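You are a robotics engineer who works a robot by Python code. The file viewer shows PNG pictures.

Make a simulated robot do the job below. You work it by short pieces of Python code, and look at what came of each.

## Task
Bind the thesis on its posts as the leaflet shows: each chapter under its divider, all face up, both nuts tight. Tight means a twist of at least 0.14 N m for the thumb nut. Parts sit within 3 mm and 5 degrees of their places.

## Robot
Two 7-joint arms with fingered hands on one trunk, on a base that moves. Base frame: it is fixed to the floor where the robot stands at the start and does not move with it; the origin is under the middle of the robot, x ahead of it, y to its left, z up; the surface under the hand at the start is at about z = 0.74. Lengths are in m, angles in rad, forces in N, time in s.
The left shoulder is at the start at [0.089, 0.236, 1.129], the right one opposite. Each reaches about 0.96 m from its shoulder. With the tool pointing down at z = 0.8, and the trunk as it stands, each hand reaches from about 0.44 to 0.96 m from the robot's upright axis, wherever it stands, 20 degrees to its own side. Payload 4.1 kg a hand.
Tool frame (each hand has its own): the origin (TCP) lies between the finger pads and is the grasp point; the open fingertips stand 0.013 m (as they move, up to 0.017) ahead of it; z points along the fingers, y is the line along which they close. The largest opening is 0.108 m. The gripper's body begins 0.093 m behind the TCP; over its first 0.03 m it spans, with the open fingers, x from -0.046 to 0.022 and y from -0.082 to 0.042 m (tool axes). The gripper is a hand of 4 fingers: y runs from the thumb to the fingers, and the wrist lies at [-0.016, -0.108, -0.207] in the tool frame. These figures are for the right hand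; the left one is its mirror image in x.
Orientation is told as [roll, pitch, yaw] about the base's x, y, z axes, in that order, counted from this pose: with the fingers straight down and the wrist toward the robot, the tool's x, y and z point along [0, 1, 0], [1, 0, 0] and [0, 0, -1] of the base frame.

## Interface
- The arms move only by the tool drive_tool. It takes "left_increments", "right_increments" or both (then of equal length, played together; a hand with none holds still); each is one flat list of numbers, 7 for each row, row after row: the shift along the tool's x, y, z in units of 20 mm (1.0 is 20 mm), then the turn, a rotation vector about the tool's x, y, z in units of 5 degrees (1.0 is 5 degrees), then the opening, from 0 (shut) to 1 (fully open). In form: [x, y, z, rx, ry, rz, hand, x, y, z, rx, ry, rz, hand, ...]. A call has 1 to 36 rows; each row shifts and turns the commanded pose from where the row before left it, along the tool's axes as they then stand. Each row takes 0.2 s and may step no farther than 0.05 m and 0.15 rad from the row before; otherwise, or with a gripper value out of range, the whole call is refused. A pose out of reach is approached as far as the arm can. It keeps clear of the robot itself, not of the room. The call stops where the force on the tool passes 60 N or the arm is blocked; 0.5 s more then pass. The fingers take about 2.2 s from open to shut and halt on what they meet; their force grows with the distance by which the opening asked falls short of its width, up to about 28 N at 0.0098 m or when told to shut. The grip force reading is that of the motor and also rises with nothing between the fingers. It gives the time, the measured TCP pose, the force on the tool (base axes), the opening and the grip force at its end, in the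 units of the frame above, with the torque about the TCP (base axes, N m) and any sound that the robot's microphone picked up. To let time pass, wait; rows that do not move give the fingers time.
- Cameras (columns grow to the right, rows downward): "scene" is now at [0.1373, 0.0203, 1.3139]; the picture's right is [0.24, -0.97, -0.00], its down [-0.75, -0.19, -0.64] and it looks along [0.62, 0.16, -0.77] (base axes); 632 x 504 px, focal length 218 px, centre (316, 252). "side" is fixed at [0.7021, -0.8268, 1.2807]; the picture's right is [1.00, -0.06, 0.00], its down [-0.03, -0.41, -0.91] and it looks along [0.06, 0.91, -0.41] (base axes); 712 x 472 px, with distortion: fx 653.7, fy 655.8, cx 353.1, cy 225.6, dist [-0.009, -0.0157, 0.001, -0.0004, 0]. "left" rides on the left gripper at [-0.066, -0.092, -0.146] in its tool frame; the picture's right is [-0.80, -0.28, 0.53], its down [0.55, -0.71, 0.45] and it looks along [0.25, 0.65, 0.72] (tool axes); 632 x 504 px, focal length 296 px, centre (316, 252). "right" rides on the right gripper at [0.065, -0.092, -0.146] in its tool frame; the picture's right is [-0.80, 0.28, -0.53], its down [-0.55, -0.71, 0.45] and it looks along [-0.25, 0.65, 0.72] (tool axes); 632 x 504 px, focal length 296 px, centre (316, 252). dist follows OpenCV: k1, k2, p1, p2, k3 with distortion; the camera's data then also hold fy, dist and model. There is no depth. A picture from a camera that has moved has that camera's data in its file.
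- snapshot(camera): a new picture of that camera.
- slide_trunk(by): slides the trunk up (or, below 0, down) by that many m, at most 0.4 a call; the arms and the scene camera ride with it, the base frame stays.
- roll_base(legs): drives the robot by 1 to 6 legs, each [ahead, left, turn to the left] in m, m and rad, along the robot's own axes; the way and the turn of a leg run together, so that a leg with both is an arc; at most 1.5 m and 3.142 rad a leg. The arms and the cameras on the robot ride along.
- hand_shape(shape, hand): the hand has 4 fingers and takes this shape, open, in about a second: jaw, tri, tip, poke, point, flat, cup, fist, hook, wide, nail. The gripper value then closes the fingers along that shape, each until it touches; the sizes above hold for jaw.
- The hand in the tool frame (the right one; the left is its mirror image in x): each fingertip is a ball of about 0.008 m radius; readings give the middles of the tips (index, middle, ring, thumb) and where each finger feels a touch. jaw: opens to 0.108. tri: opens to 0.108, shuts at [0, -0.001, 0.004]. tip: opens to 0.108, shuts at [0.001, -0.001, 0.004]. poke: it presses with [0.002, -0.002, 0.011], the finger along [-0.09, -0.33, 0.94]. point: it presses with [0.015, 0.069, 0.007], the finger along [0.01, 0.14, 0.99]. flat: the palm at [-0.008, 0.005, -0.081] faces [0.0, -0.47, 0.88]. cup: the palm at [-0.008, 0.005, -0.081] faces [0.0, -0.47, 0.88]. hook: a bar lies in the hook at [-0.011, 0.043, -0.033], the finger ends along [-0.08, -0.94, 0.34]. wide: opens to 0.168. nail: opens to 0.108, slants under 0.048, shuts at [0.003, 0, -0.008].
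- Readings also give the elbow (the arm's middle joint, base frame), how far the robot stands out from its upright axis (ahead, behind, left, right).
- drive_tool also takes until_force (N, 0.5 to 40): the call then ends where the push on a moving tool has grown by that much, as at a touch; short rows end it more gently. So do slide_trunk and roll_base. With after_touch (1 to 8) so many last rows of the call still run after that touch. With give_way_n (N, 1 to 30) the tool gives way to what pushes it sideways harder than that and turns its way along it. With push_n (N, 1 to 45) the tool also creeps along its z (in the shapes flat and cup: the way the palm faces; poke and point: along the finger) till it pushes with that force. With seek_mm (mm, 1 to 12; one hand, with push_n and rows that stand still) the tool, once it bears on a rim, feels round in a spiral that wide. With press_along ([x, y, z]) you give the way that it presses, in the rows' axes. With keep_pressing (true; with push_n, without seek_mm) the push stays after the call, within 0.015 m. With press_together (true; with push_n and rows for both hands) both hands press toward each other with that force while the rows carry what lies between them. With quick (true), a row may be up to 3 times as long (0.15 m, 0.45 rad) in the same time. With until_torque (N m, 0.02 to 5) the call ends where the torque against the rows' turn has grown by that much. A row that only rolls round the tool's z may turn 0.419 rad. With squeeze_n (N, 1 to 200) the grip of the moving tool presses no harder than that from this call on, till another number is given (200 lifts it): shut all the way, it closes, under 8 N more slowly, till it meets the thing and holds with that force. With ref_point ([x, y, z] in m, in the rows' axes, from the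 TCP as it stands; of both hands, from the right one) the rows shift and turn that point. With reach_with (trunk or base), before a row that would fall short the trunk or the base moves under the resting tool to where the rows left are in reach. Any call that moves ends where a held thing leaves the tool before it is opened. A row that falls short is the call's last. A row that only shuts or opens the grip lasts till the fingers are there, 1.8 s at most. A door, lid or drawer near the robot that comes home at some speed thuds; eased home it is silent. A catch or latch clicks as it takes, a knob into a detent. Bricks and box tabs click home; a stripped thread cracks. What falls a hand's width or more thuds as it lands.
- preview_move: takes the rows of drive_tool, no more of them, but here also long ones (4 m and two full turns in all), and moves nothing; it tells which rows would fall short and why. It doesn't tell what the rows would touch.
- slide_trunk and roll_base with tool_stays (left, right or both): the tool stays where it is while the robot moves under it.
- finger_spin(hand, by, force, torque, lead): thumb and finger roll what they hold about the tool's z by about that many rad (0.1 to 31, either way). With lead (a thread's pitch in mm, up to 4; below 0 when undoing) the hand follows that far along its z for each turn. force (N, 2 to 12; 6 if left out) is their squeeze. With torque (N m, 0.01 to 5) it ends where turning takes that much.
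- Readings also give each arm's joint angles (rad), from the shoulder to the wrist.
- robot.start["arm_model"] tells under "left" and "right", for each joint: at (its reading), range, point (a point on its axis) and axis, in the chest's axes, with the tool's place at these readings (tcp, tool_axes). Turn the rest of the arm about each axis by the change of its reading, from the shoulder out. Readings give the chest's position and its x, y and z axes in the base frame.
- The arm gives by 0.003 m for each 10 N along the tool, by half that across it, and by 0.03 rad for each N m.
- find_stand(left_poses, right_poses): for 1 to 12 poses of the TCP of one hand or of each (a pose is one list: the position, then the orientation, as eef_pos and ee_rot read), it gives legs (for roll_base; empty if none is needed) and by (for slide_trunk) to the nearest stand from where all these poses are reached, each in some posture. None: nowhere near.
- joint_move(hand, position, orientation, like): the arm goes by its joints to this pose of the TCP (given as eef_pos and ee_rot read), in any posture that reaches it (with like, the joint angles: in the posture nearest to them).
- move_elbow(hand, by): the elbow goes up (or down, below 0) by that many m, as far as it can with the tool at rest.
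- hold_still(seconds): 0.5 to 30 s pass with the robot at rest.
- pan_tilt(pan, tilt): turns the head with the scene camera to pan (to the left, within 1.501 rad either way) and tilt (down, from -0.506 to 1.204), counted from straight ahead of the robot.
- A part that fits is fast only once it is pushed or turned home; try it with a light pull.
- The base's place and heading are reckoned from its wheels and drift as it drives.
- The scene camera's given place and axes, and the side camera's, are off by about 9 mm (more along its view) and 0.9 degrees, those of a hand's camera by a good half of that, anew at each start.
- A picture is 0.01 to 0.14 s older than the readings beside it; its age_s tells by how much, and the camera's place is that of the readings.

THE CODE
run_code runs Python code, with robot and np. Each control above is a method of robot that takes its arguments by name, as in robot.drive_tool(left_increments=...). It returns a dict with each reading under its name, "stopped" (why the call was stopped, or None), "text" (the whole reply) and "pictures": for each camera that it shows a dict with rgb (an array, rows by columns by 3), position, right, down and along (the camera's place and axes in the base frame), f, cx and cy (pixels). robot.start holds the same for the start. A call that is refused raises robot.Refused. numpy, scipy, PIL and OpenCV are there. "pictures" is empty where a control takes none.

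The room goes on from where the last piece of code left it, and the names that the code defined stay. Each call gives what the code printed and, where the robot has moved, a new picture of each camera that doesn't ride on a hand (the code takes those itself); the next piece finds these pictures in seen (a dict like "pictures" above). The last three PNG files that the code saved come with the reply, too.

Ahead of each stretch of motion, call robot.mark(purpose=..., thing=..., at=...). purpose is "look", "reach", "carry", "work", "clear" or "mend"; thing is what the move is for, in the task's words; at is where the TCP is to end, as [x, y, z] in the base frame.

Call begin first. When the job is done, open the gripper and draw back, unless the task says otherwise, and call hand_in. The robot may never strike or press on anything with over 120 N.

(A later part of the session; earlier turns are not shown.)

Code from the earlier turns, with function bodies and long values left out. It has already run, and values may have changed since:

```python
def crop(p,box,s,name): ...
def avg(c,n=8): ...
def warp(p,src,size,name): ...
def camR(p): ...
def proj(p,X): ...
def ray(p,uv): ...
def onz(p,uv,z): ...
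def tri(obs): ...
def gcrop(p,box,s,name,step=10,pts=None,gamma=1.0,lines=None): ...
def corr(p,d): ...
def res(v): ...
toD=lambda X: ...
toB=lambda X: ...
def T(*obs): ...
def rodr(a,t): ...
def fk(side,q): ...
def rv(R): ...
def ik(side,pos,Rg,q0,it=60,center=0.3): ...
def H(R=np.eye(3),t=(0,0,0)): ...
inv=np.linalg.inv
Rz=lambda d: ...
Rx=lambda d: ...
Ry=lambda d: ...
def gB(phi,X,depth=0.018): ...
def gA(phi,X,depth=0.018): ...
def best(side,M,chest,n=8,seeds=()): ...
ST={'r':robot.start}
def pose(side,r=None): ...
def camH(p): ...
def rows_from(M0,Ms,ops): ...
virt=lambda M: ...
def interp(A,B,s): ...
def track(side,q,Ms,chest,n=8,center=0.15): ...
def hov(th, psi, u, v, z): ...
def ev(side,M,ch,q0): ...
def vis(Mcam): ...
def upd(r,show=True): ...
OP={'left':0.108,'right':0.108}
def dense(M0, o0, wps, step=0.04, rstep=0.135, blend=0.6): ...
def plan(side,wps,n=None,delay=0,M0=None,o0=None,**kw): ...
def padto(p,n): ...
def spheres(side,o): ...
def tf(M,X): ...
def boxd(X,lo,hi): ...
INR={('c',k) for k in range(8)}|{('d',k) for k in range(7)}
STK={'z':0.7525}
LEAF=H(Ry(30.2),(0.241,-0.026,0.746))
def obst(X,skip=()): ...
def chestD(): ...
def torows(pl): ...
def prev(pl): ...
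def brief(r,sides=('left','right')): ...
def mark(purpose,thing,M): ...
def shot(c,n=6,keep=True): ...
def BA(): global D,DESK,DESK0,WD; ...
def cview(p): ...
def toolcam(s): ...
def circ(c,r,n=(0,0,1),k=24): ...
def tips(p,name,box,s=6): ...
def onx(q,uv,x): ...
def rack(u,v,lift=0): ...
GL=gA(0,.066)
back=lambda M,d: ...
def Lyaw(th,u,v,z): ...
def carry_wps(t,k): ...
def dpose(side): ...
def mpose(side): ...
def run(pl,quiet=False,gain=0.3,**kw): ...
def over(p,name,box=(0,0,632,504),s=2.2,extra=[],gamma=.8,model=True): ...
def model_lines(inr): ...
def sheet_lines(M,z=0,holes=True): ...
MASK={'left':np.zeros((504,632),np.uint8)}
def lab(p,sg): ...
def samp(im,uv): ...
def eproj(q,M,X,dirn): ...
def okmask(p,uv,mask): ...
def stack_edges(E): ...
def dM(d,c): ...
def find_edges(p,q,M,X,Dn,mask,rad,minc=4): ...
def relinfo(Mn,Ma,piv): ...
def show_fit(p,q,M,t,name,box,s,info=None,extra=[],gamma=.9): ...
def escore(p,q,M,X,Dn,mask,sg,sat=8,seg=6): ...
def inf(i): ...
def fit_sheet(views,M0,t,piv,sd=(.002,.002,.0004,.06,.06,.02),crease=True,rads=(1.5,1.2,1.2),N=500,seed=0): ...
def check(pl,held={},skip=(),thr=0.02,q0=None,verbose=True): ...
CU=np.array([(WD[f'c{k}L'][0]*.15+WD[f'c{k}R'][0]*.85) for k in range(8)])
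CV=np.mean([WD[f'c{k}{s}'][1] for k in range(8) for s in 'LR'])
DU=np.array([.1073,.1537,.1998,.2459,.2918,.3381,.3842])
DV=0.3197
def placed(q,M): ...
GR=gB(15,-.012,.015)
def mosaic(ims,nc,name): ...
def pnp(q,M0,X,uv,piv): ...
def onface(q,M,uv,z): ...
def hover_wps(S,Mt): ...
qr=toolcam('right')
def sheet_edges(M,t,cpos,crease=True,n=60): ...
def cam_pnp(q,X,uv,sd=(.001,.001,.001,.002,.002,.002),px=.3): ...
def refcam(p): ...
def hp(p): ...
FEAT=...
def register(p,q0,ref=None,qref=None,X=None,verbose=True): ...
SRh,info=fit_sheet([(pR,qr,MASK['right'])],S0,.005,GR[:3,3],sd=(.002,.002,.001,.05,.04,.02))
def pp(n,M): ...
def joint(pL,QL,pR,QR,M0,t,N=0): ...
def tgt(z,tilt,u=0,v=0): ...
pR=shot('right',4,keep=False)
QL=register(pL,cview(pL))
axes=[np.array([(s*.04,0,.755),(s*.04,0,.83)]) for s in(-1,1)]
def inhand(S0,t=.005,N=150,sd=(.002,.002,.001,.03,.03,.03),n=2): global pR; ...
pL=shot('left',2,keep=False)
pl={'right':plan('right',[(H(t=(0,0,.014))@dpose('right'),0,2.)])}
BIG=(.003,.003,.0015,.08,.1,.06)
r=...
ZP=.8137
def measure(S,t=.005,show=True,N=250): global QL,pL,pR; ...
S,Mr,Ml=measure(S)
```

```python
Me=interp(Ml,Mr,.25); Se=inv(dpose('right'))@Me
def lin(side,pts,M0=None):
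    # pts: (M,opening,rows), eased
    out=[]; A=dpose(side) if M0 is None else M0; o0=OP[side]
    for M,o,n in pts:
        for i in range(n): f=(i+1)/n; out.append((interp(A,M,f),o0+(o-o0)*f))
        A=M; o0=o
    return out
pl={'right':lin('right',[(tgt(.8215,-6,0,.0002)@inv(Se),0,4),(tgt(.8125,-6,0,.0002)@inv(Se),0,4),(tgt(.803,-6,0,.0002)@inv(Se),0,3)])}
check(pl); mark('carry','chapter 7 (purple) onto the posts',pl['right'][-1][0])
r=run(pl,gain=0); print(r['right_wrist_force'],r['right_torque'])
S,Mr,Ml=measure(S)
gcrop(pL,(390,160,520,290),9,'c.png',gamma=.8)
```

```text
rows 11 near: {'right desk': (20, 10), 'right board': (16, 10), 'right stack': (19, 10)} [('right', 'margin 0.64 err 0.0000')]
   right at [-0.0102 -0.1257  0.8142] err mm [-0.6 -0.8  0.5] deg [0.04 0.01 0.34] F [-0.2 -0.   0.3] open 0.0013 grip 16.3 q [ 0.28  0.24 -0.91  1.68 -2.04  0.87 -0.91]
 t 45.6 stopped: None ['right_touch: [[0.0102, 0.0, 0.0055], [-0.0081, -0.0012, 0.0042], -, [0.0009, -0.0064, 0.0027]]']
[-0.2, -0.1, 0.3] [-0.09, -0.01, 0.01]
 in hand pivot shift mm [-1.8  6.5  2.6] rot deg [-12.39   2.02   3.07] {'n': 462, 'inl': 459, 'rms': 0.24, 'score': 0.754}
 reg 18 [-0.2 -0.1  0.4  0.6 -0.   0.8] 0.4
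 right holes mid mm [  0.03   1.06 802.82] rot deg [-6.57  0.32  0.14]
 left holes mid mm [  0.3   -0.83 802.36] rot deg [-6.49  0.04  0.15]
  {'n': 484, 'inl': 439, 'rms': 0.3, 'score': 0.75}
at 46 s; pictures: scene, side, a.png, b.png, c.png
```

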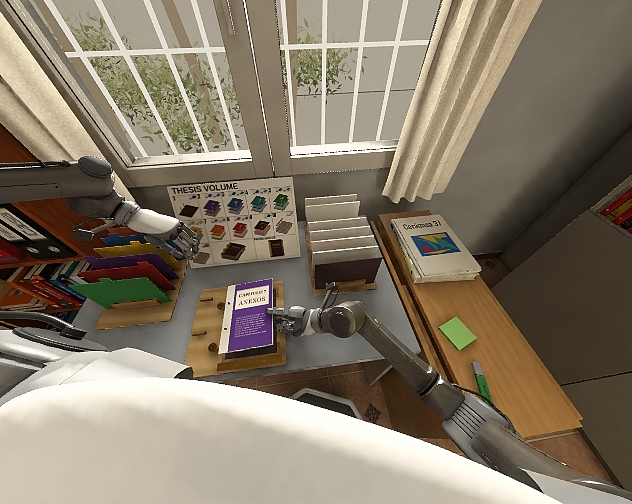

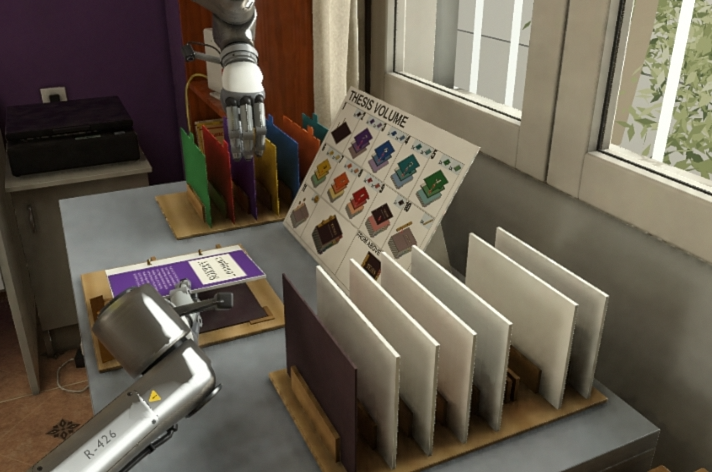

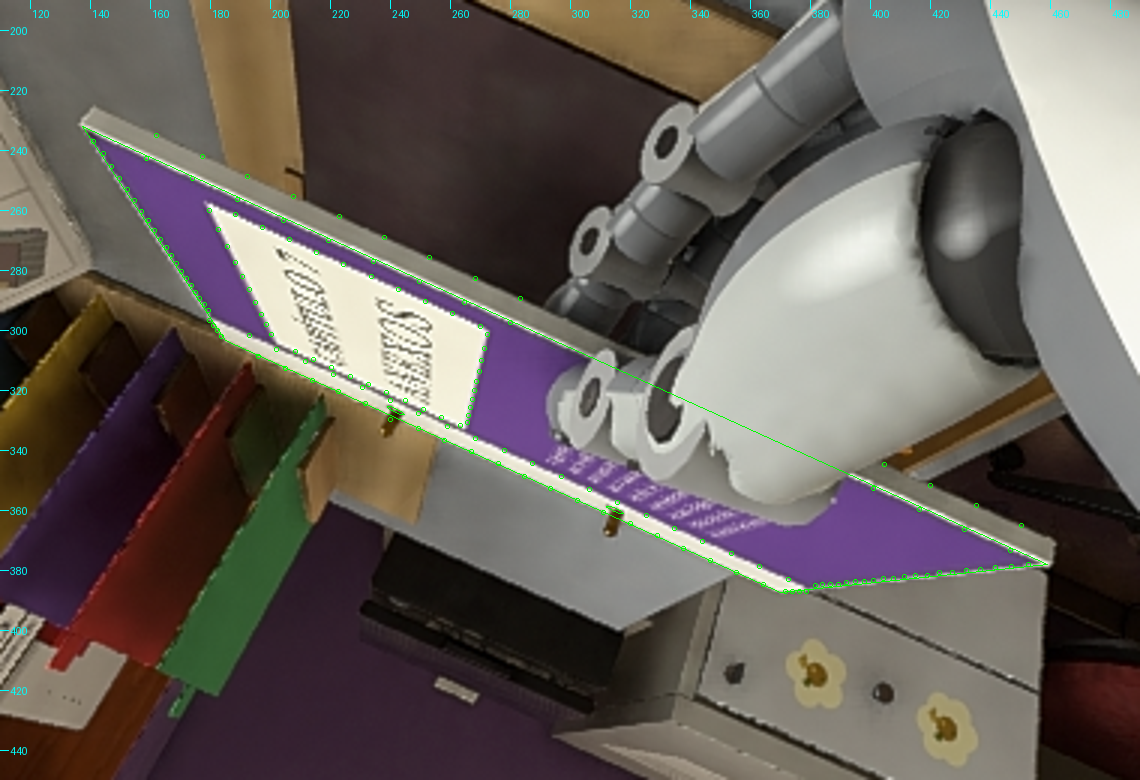

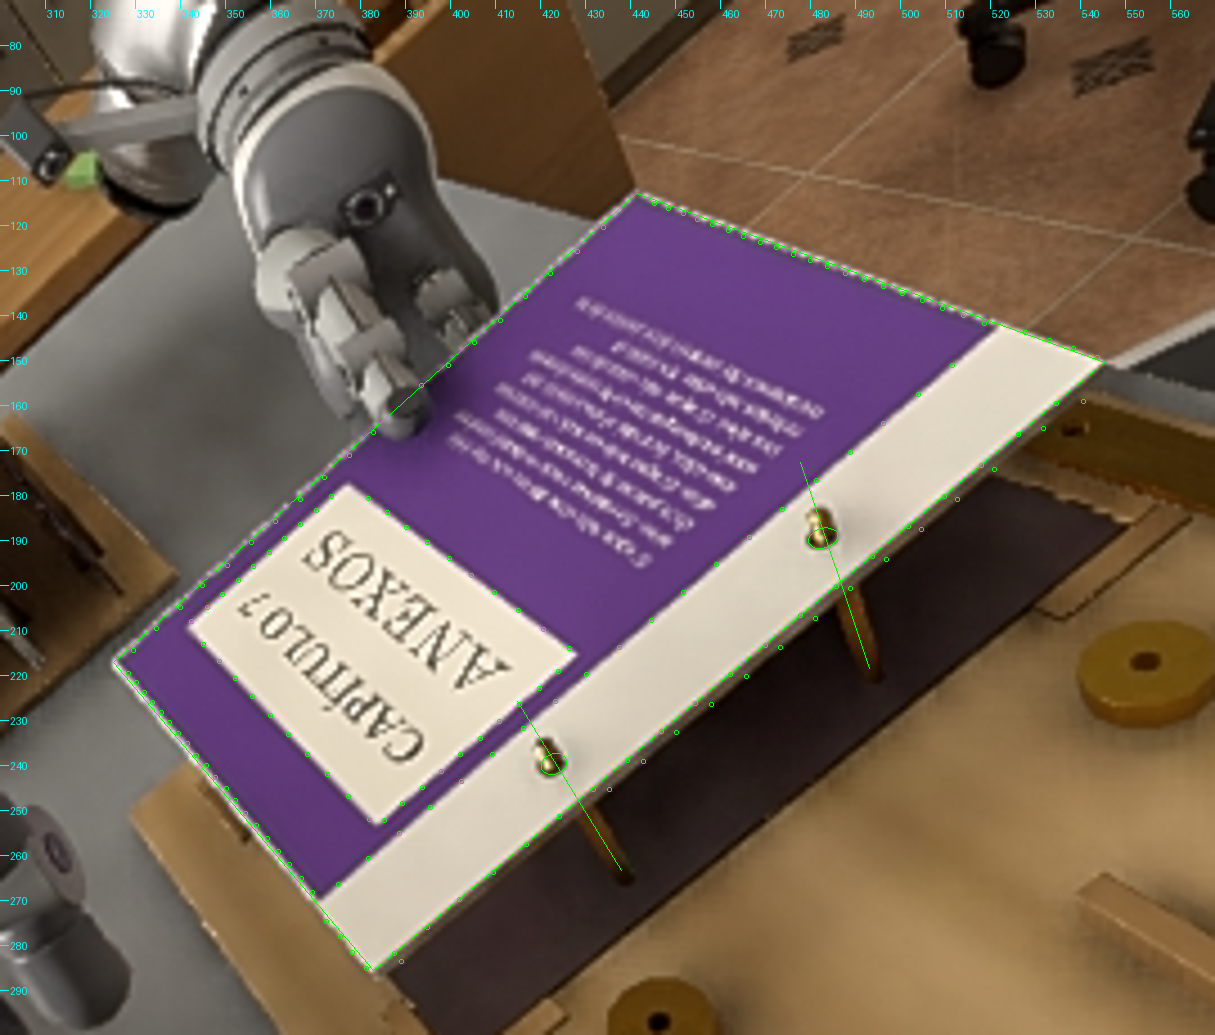

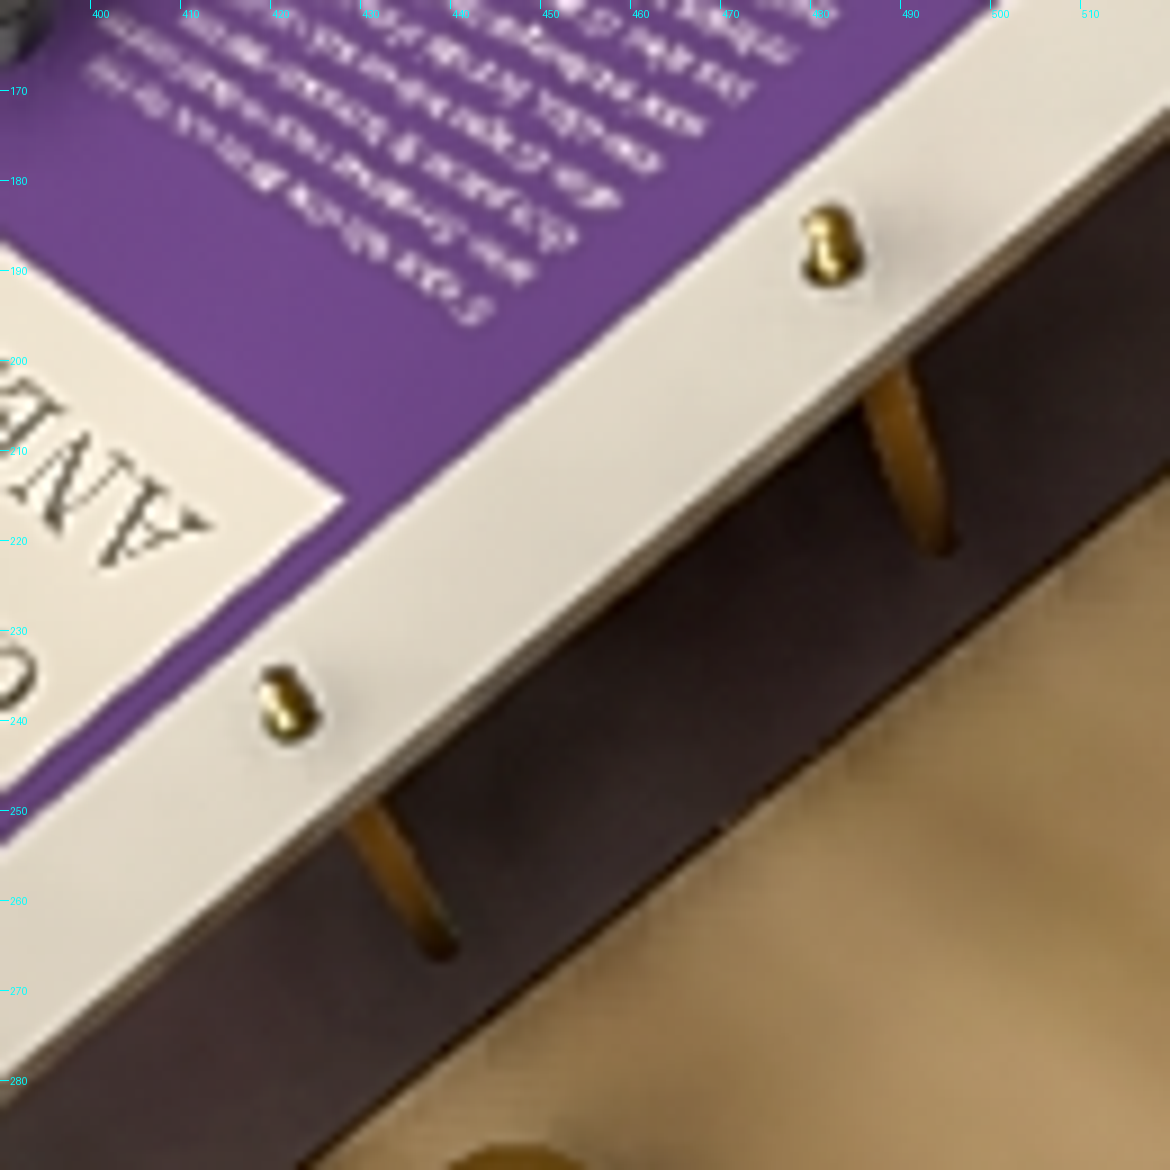

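```python
REFR2=pR
def tool_at(u,v,z,pitch,phi=15): return H(Rx(-pitch),(u,v,z))@H(gB(phi,0)[:3,:3])
def release_plan(Se,zs,zh=.785,tilt=-9,o=.016):
    A=tgt(zh,tilt,0,.0002)@inv(Se); u,v=A[:2,3]
    B=H(t=(u,v-.001,max(zs+.032,0)))@H(Rx(-24)@A[:3,:3])
    C=H(t=(0,-.03,.002))@B; E=H(t=(-.01,-.06,.04))@B
    return lin('right',[(A,0,4),(A,o,1),(B,o,5),(C,o,3),(interp(C,E,.55),.022,1),(E,.022,1)])
Se=inv(dpose('right'))@interp(Ml,Mr,.5)
pl={'right':release_plan(Se,STK['z'])}; check(pl,thr=.03); prev(pl)
```

```text
rows 15 near: {'right desk': (4, 9), 'right board': (-2, 7), 'right stack': (0, 9)} [('right', 'margin 0.36 err 0.0000')]
 preview: ['every row is in reach']
at 46 s; pictures: scene, side
```

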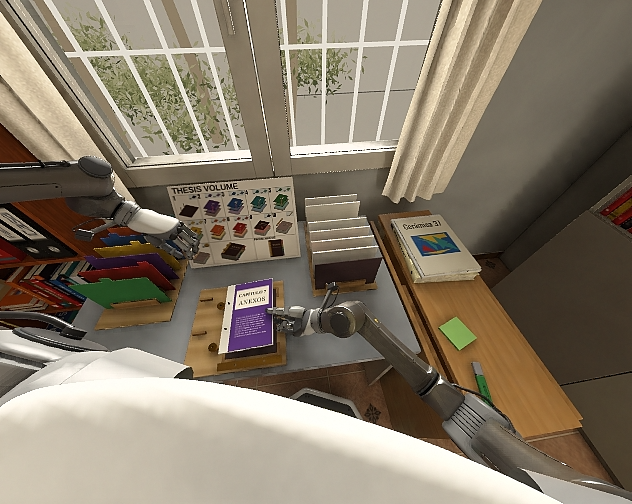

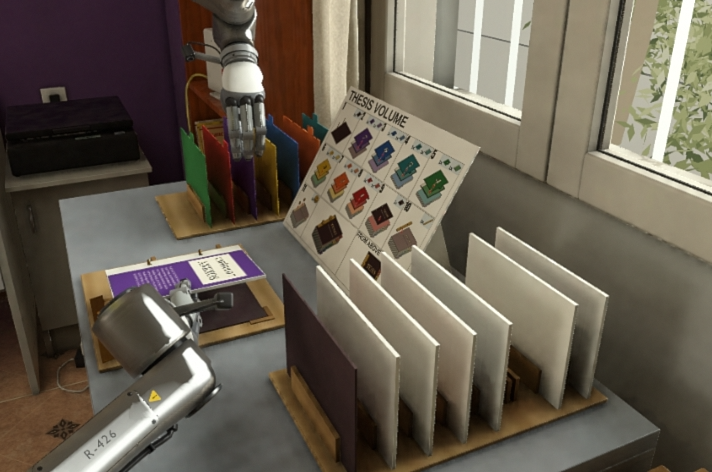

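```python
def spheres(side,o):
    y=o/2+.008; k=o/0.108
    s=[(.009,y,.004,.0085),(-.01,y,.004,.0085),(0,-y,.003,.010)]
    xs=(.011,-.01) if ST['r'][side+'_shape']!='jaw' else (.011,-.01,-.029)
    if len(xs)==3: s+=[(-.028,y,0,.0085)]
    else: s+=[(-.028,.012,-.046,.011),(-.028,-.008,-.055,.009)]
    for x in xs: s+=[(x,.018+.04*k,-.0145,.009),(x,.033+.02*k,-.039,.010),(x,.031+.01*k,-.063,.010)]
    for x in (.011,-.01,-.03): s+=[(x,.028,-.088,.014)]
    s+=[(-.003,-.02-.04*k,-.02,.011),(-.005,-.035-.022*k,-.045,.014),(-.008,-.045-.008*k,-.075,.018),(-.012,-.01,-.105,.036),(-.012,-.05,-.11,.032),(-.014,-.045,-.135,.04),(-.016,-.075,-.163,.045),(-.016,-.108,-.207,.055),(.068,-.097,-.152,.027)]
    s=np.array(s)
    if side=='left': s[:,0]*=-1
    return s
def obst(X,skip=()):
    o={'desk':boxd(X,(-.155,-.555,.6),(.45,.52,.7412)),'board':boxd(X,(-.139,-.161,.7),(.139,.127,.7475)),'stack':boxd(X,(-.105,-.136,.7),(.105,.012,STK['z'])),'window':.585-X[:,0],'shelf':.55-X[:,1],
       'curtainL':boxd(X,(.43,.40,.8),(.6,.7,2)),'curtainR':boxd(X,(.48,-.95,.8),(.6,-.6,2)),'cab':boxd(X,(-.38,-1.1,0),(.5,-.58,.75)),
       'leaflet':boxd(tf(inv(LEAF),X),(0,-.21,0),(.004,.21,.3)),'rackC':boxd(X,(.06,-.488,.7),(.43,-.262,.78)),'rackD':boxd(X,(.038,.202,.7),(.41,.431,.78))}
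    for s in (-1,1): o['post%d'%s]=boxd(X,(s*.04-.0025,-.0025,.74),(s*.04+.0025,.0025,ZP))
    for t,k in INR:
        u,v=(CU[k],CV) if t=='c' else (DU[k],DV); o[t+str(k)]=boxd(X,(u-.0025,v-.105,.74),(u+.0025,v+.105,.897 if t=='c' else .908))
    return {k:v for k,v in o.items() if k not in skip}
def release_plan(Se,zs,zh=.787,tilt=-9,o=.015):
    A=tgt(zh,tilt,0,.0002)@inv(Se); u,v=A[:2,3]
    B=H(t=(u,v-.001,zs+.0345))@H(Rx(-27)@A[:3,:3])
    m=interp(A,B,.55); m[2,3]=A[2,3]*.62+B[2,3]*.38
    C=H(t=(0,-.03,.002))@B; E=H(t=(-.01,-.06,.04))@B
    return lin('right',[(A,0,4),(A,o,1),(m,o,3),(B,o,3),(C,o,3),(interp(C,E,.55),.022,1),(E,.022,1)])
pl={'right':release_plan(Se,STK['z'])}; check(pl,thr=.03)
a={'right':pl['right'][:11]}
mark('carry','chapter 7 (purple) down the posts',a['right'][-1][0])
r=run(a,gain=0.15)
p=shot('left',3,keep=False); gcrop(p,(300,90,600,340),4.5,'a.png',gamma=.8); p=shot('right',3,keep=False); gcrop(p,(60,150,500,480),3,'b.png',gamma=.8)
```

```text
rows 16 near: {'right desk': (14, 4), 'right board': (7, 4), 'right stack': (9, 10)} [('right', 'margin 0.34 err 0.0000')]
   right at [-0.0101 -0.1254  0.7861] err mm [-0.  -0.2  1. ] deg [-0.18  0.3  -0.14] F [0.  1.5 3.7] open 0.0157 grip 0.1 q [ 0.54  0.19 -1.07  1.81 -2.52  1.27 -0.39]
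 t 49.1 stopped: None ['right_touch: [[0.0103, 0.0096, 0.0031], [-0.0097, 0.0489, -0.0232], -, -]']
at 49 s; pictures: scene, side, a.png, b.png
```

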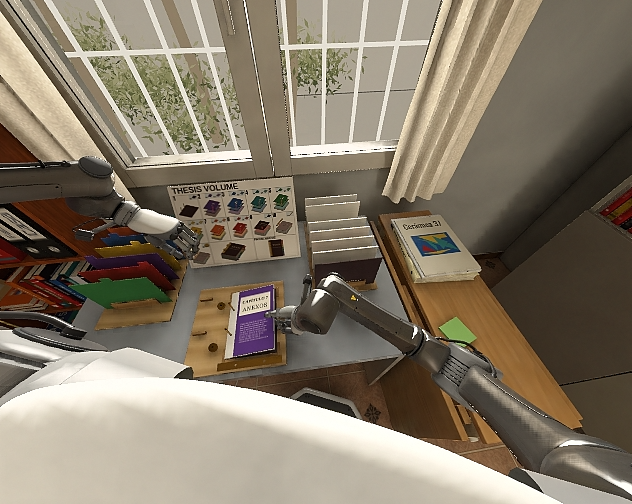

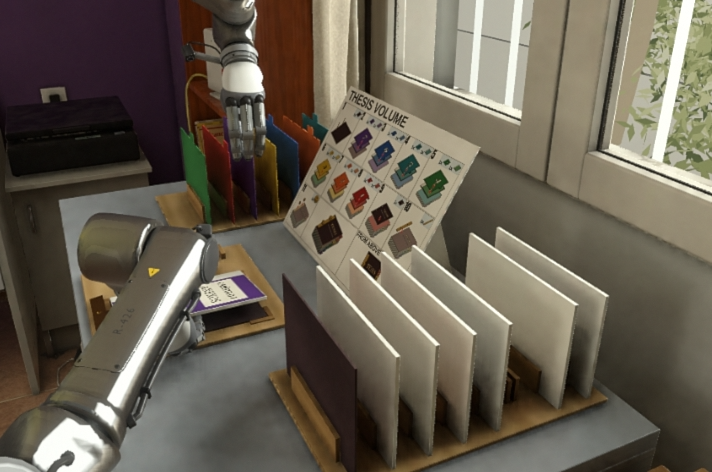

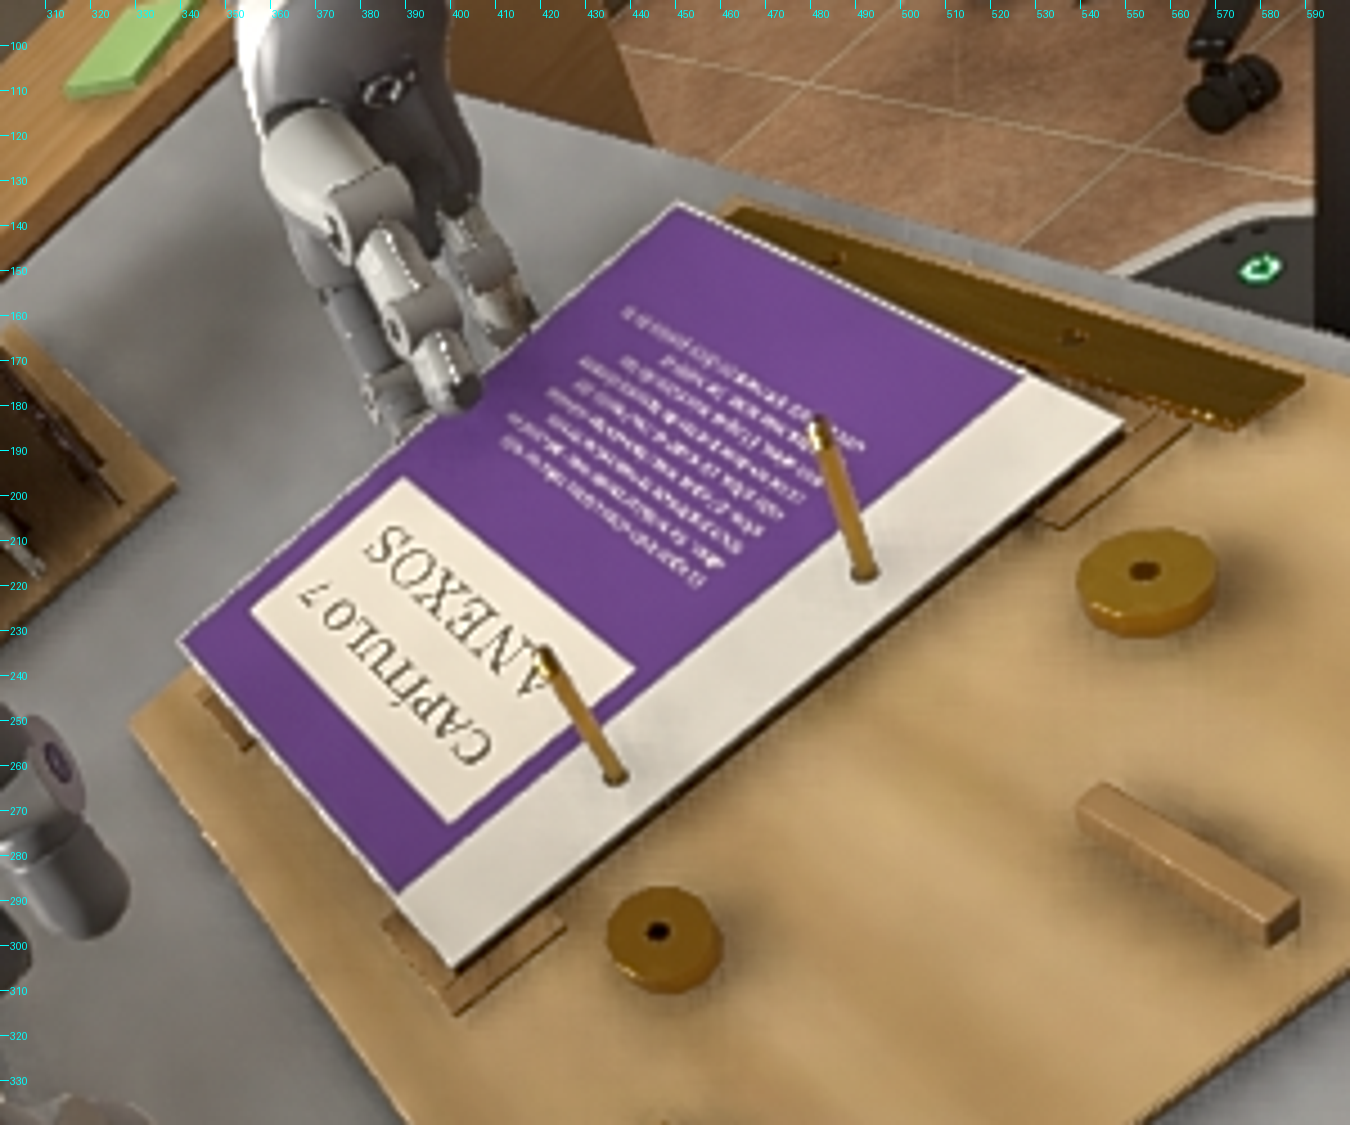

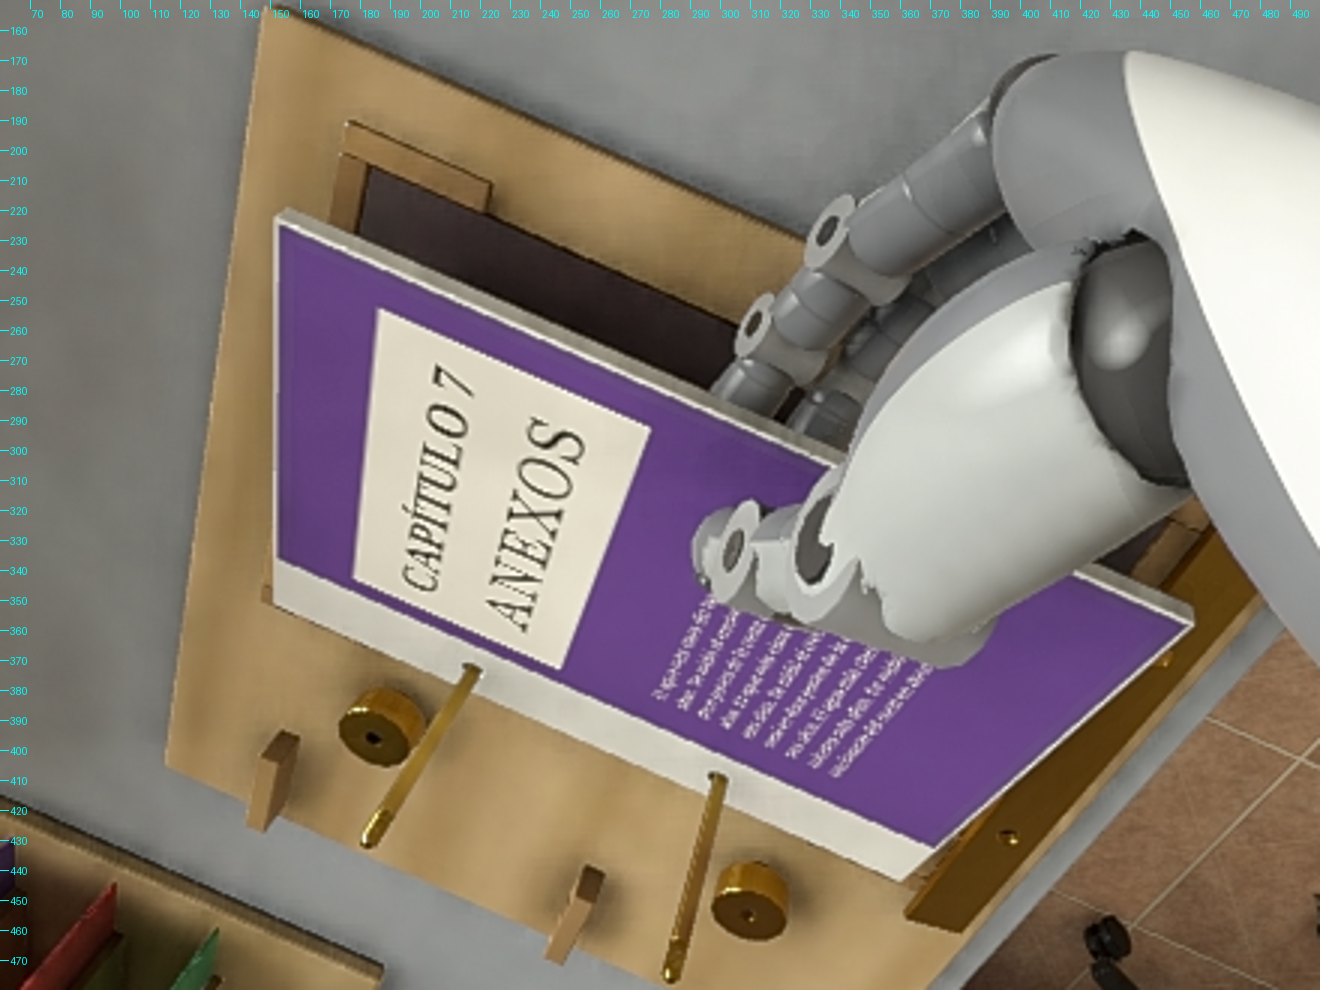

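```python
B=dpose('right'); C=H(t=(0,-.03,.004))@B; E=H(t=(-.01,-.065,.045))@B
pl={'right':lin('right',[(H(t=(0,-.006,.003))@B,.015,1),(C,.015,3),(interp(C,E,.55),.022,1),(E,.022,1)])}
mark('clear','chapter 7 (purple)',E); r=run(pl)
RWAIT=E
pL=shot('left',4,keep=False); QL=register(pL,cview(pL))
Ml,i2=fit_sheet([(pL,QL,None)],H(t=(0,0,STK['z']+.0025)),.005,np.array([0,-.04,0]),sd=(.002,.002,.002,.01,.01,.01),N=250); pp('lying',Ml); print(inf(i2))
show_fit(pL,QL,Ml,.005,'a.png',(320,110,600,340),5)
p=shot('right',3,keep=False); gcrop(p,(60,120,500,480),3,'b.png',gamma=.8)
```

```text
right at [-0.0214 -0.1902  0.8299] err mm [-1.3  0.1 -0.4] deg [-0.09  0.19 -0.1 ] F [ 0.1  0.6 -0.2] open 0.0205 grip 0.0 q [ 0.56  0.35 -0.99  1.99 -2.39  1.34 -0.39]
 t 51.0 stopped: None []
 reg 18 [-0.3 -0.1  0.3  0.8  0.6  1.4] 0.74
lying holes mid mm [  0.65   1.29 754.76] rot deg [ 0.18  0.44 -0.58]
{'n': 502, 'inl': 418, 'rms': 0.41, 'score': 0.737}
at 51 s; pictures: scene, side, a.png, b.png
```

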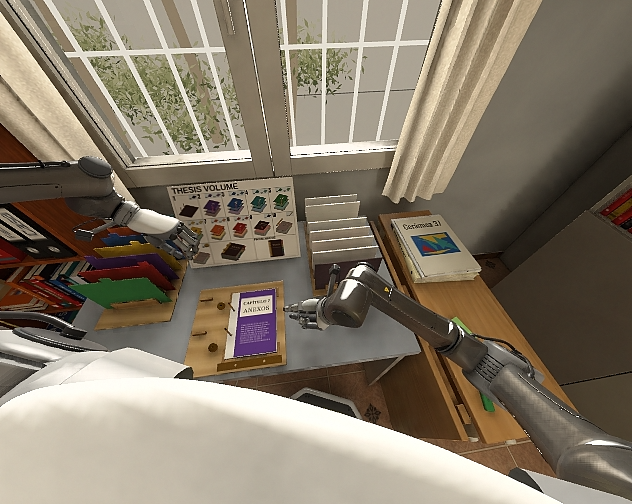

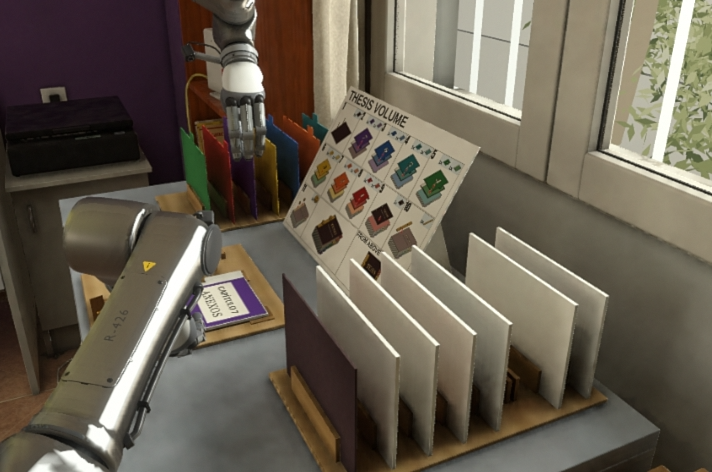

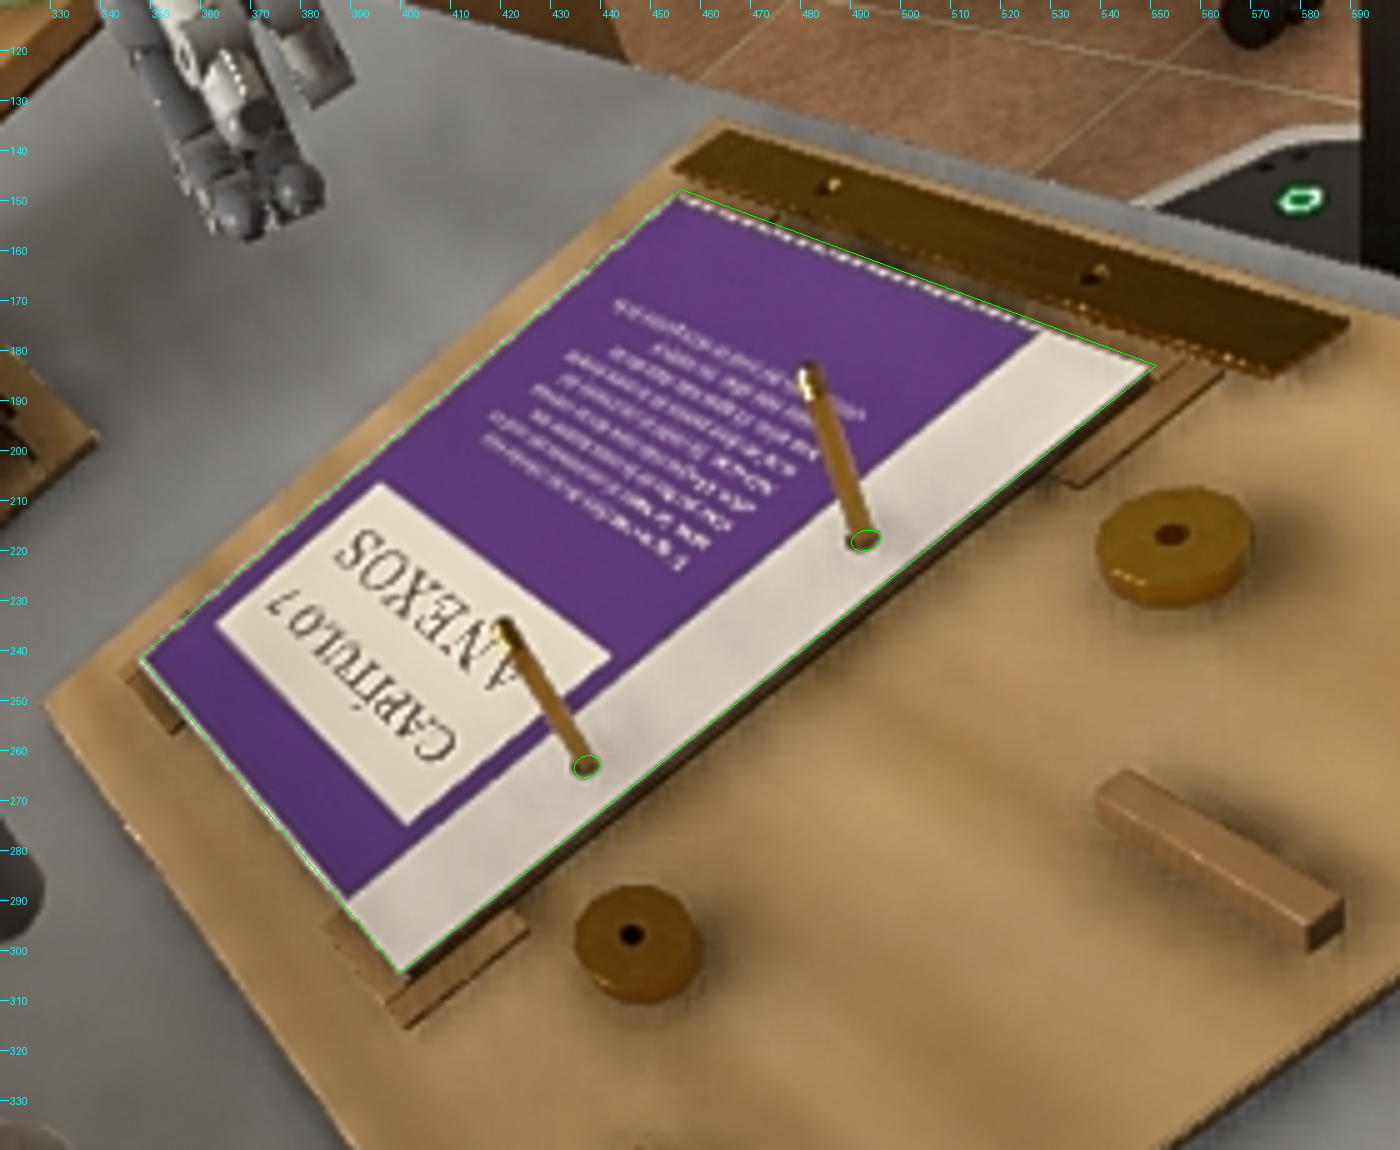

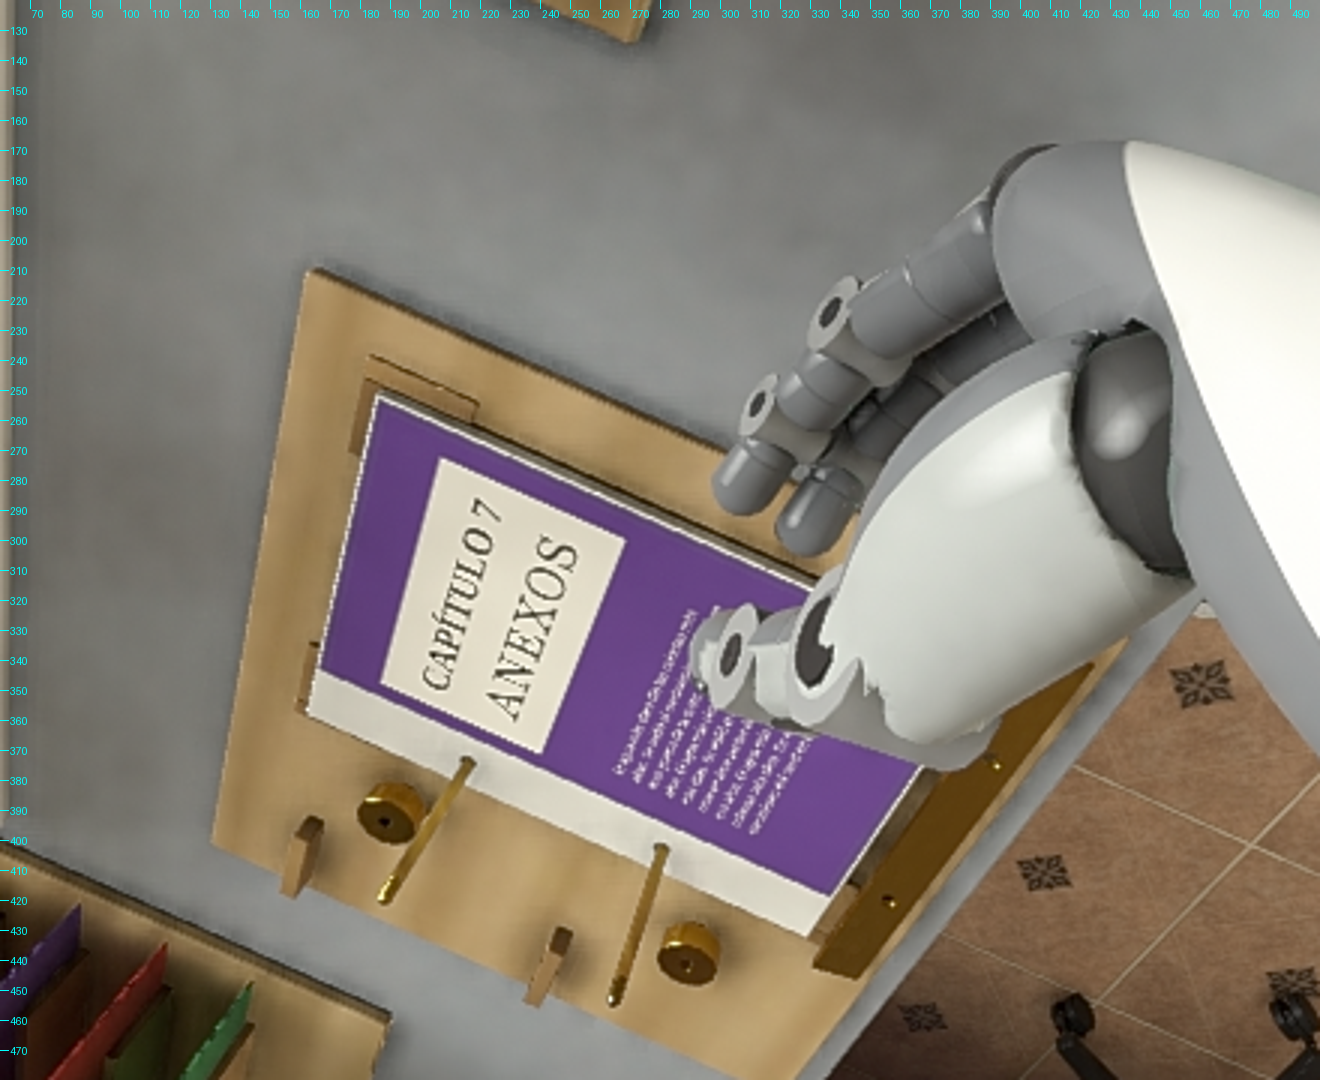

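```python
STK['z']=.7556; STK['n']=1
FEAT=np.array([f for f in FEAT if not (abs(f[1]-.012)<1e-6)])
TAB={n:0.09-0.03*i for i,n in enumerate(['red','orange','yellow','green','teal','blue','purple'])}
def slot(t,k): return (CU[k],CV) if t=='c' else (DU[k],DV)
def pick_plan(t,k,pre=[]):
    u,v=slot(t,k); G=rack(u,v)@GL
    p=plan('left',pre+[(rack(u,v,.075)@GL,.02),(rack(u,v,.035)@GL,.02,1.4),(G,.018,2.2)]); return p+[(G,0.)]
pl={'left':pick_plan('d',2,[(Lyaw(-55,.17,.18,.975),.02)])}; check(pl,thr=.03); prev(pl)
```

```text
rows 20 near: {'left d2': (-4, 19), 'left d1': (2, 18), 'left d3': (2, 18)} [('left', 'margin 0.05 err 0.0000')]
 preview: ['every row is in reach']
at 51 s; pictures: scene, side
```

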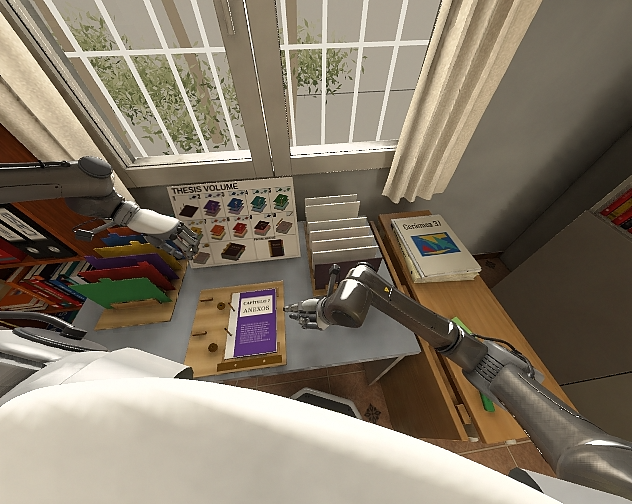

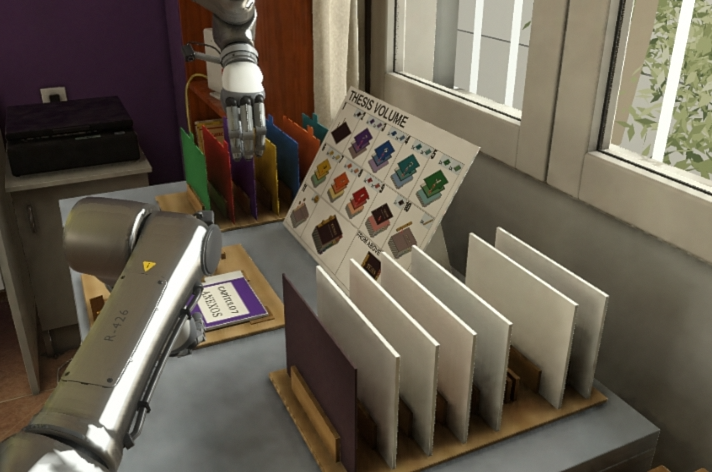

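```python
GLS={'c':gA(0,.066,.018),'d':gA(0,.066,.015)}
def pick_plan(t,k,pre=[],tilt=0):
    u,v=slot(t,k); G=GLS[t]@H(Rx(tilt)); o=.018 if t=='c' else .0135
    p=plan('left',pre+[(rack(u,v,.075)@G,o),(rack(u,v,.035)@G,o,1.4),(rack(u,v)@G,o,2.2)]); return p+[(rack(u,v)@G,0.)]
pl={'left':pick_plan('d',2,[(Lyaw(-55,.17,.18,.975),.016)])}
mark('reach','divider 7 (purple)',pl['left'][-1][0])
r=run(pl,squeeze_n=16); print(r['left_fingertips'])
p=shot('left',3,keep=False); over(p,'a.png',(100,150,560,504),3)
```

```text
left at [0.2004 0.2544 0.8786] err mm [ 0.6  0.7 -2.7] deg [-0.29  0.06 -0.13] F [-1.3 -0.  -0.3] open 0.0 grip 15.8 q [-0.95  2.39 -0.15  1.96  2.75  0.38 -0.22]
 t 56.9 stopped: None ['left_touch: [[-0.0078, 0.0014, 0.0048], [0.0097, 0.0007, 0.004], [0.0265, 0.0003, 0.0015], [-0.0012, -0.0027, 0.0034]]']
[[-0.0081, 0.006, 0.0039], [0.0099, 0.0058, 0.0038], [0.0267, 0.0059, 0.001], [-0.001, -0.0069, 0.0032]]
at 57 s; pictures: scene, side, a.png
```

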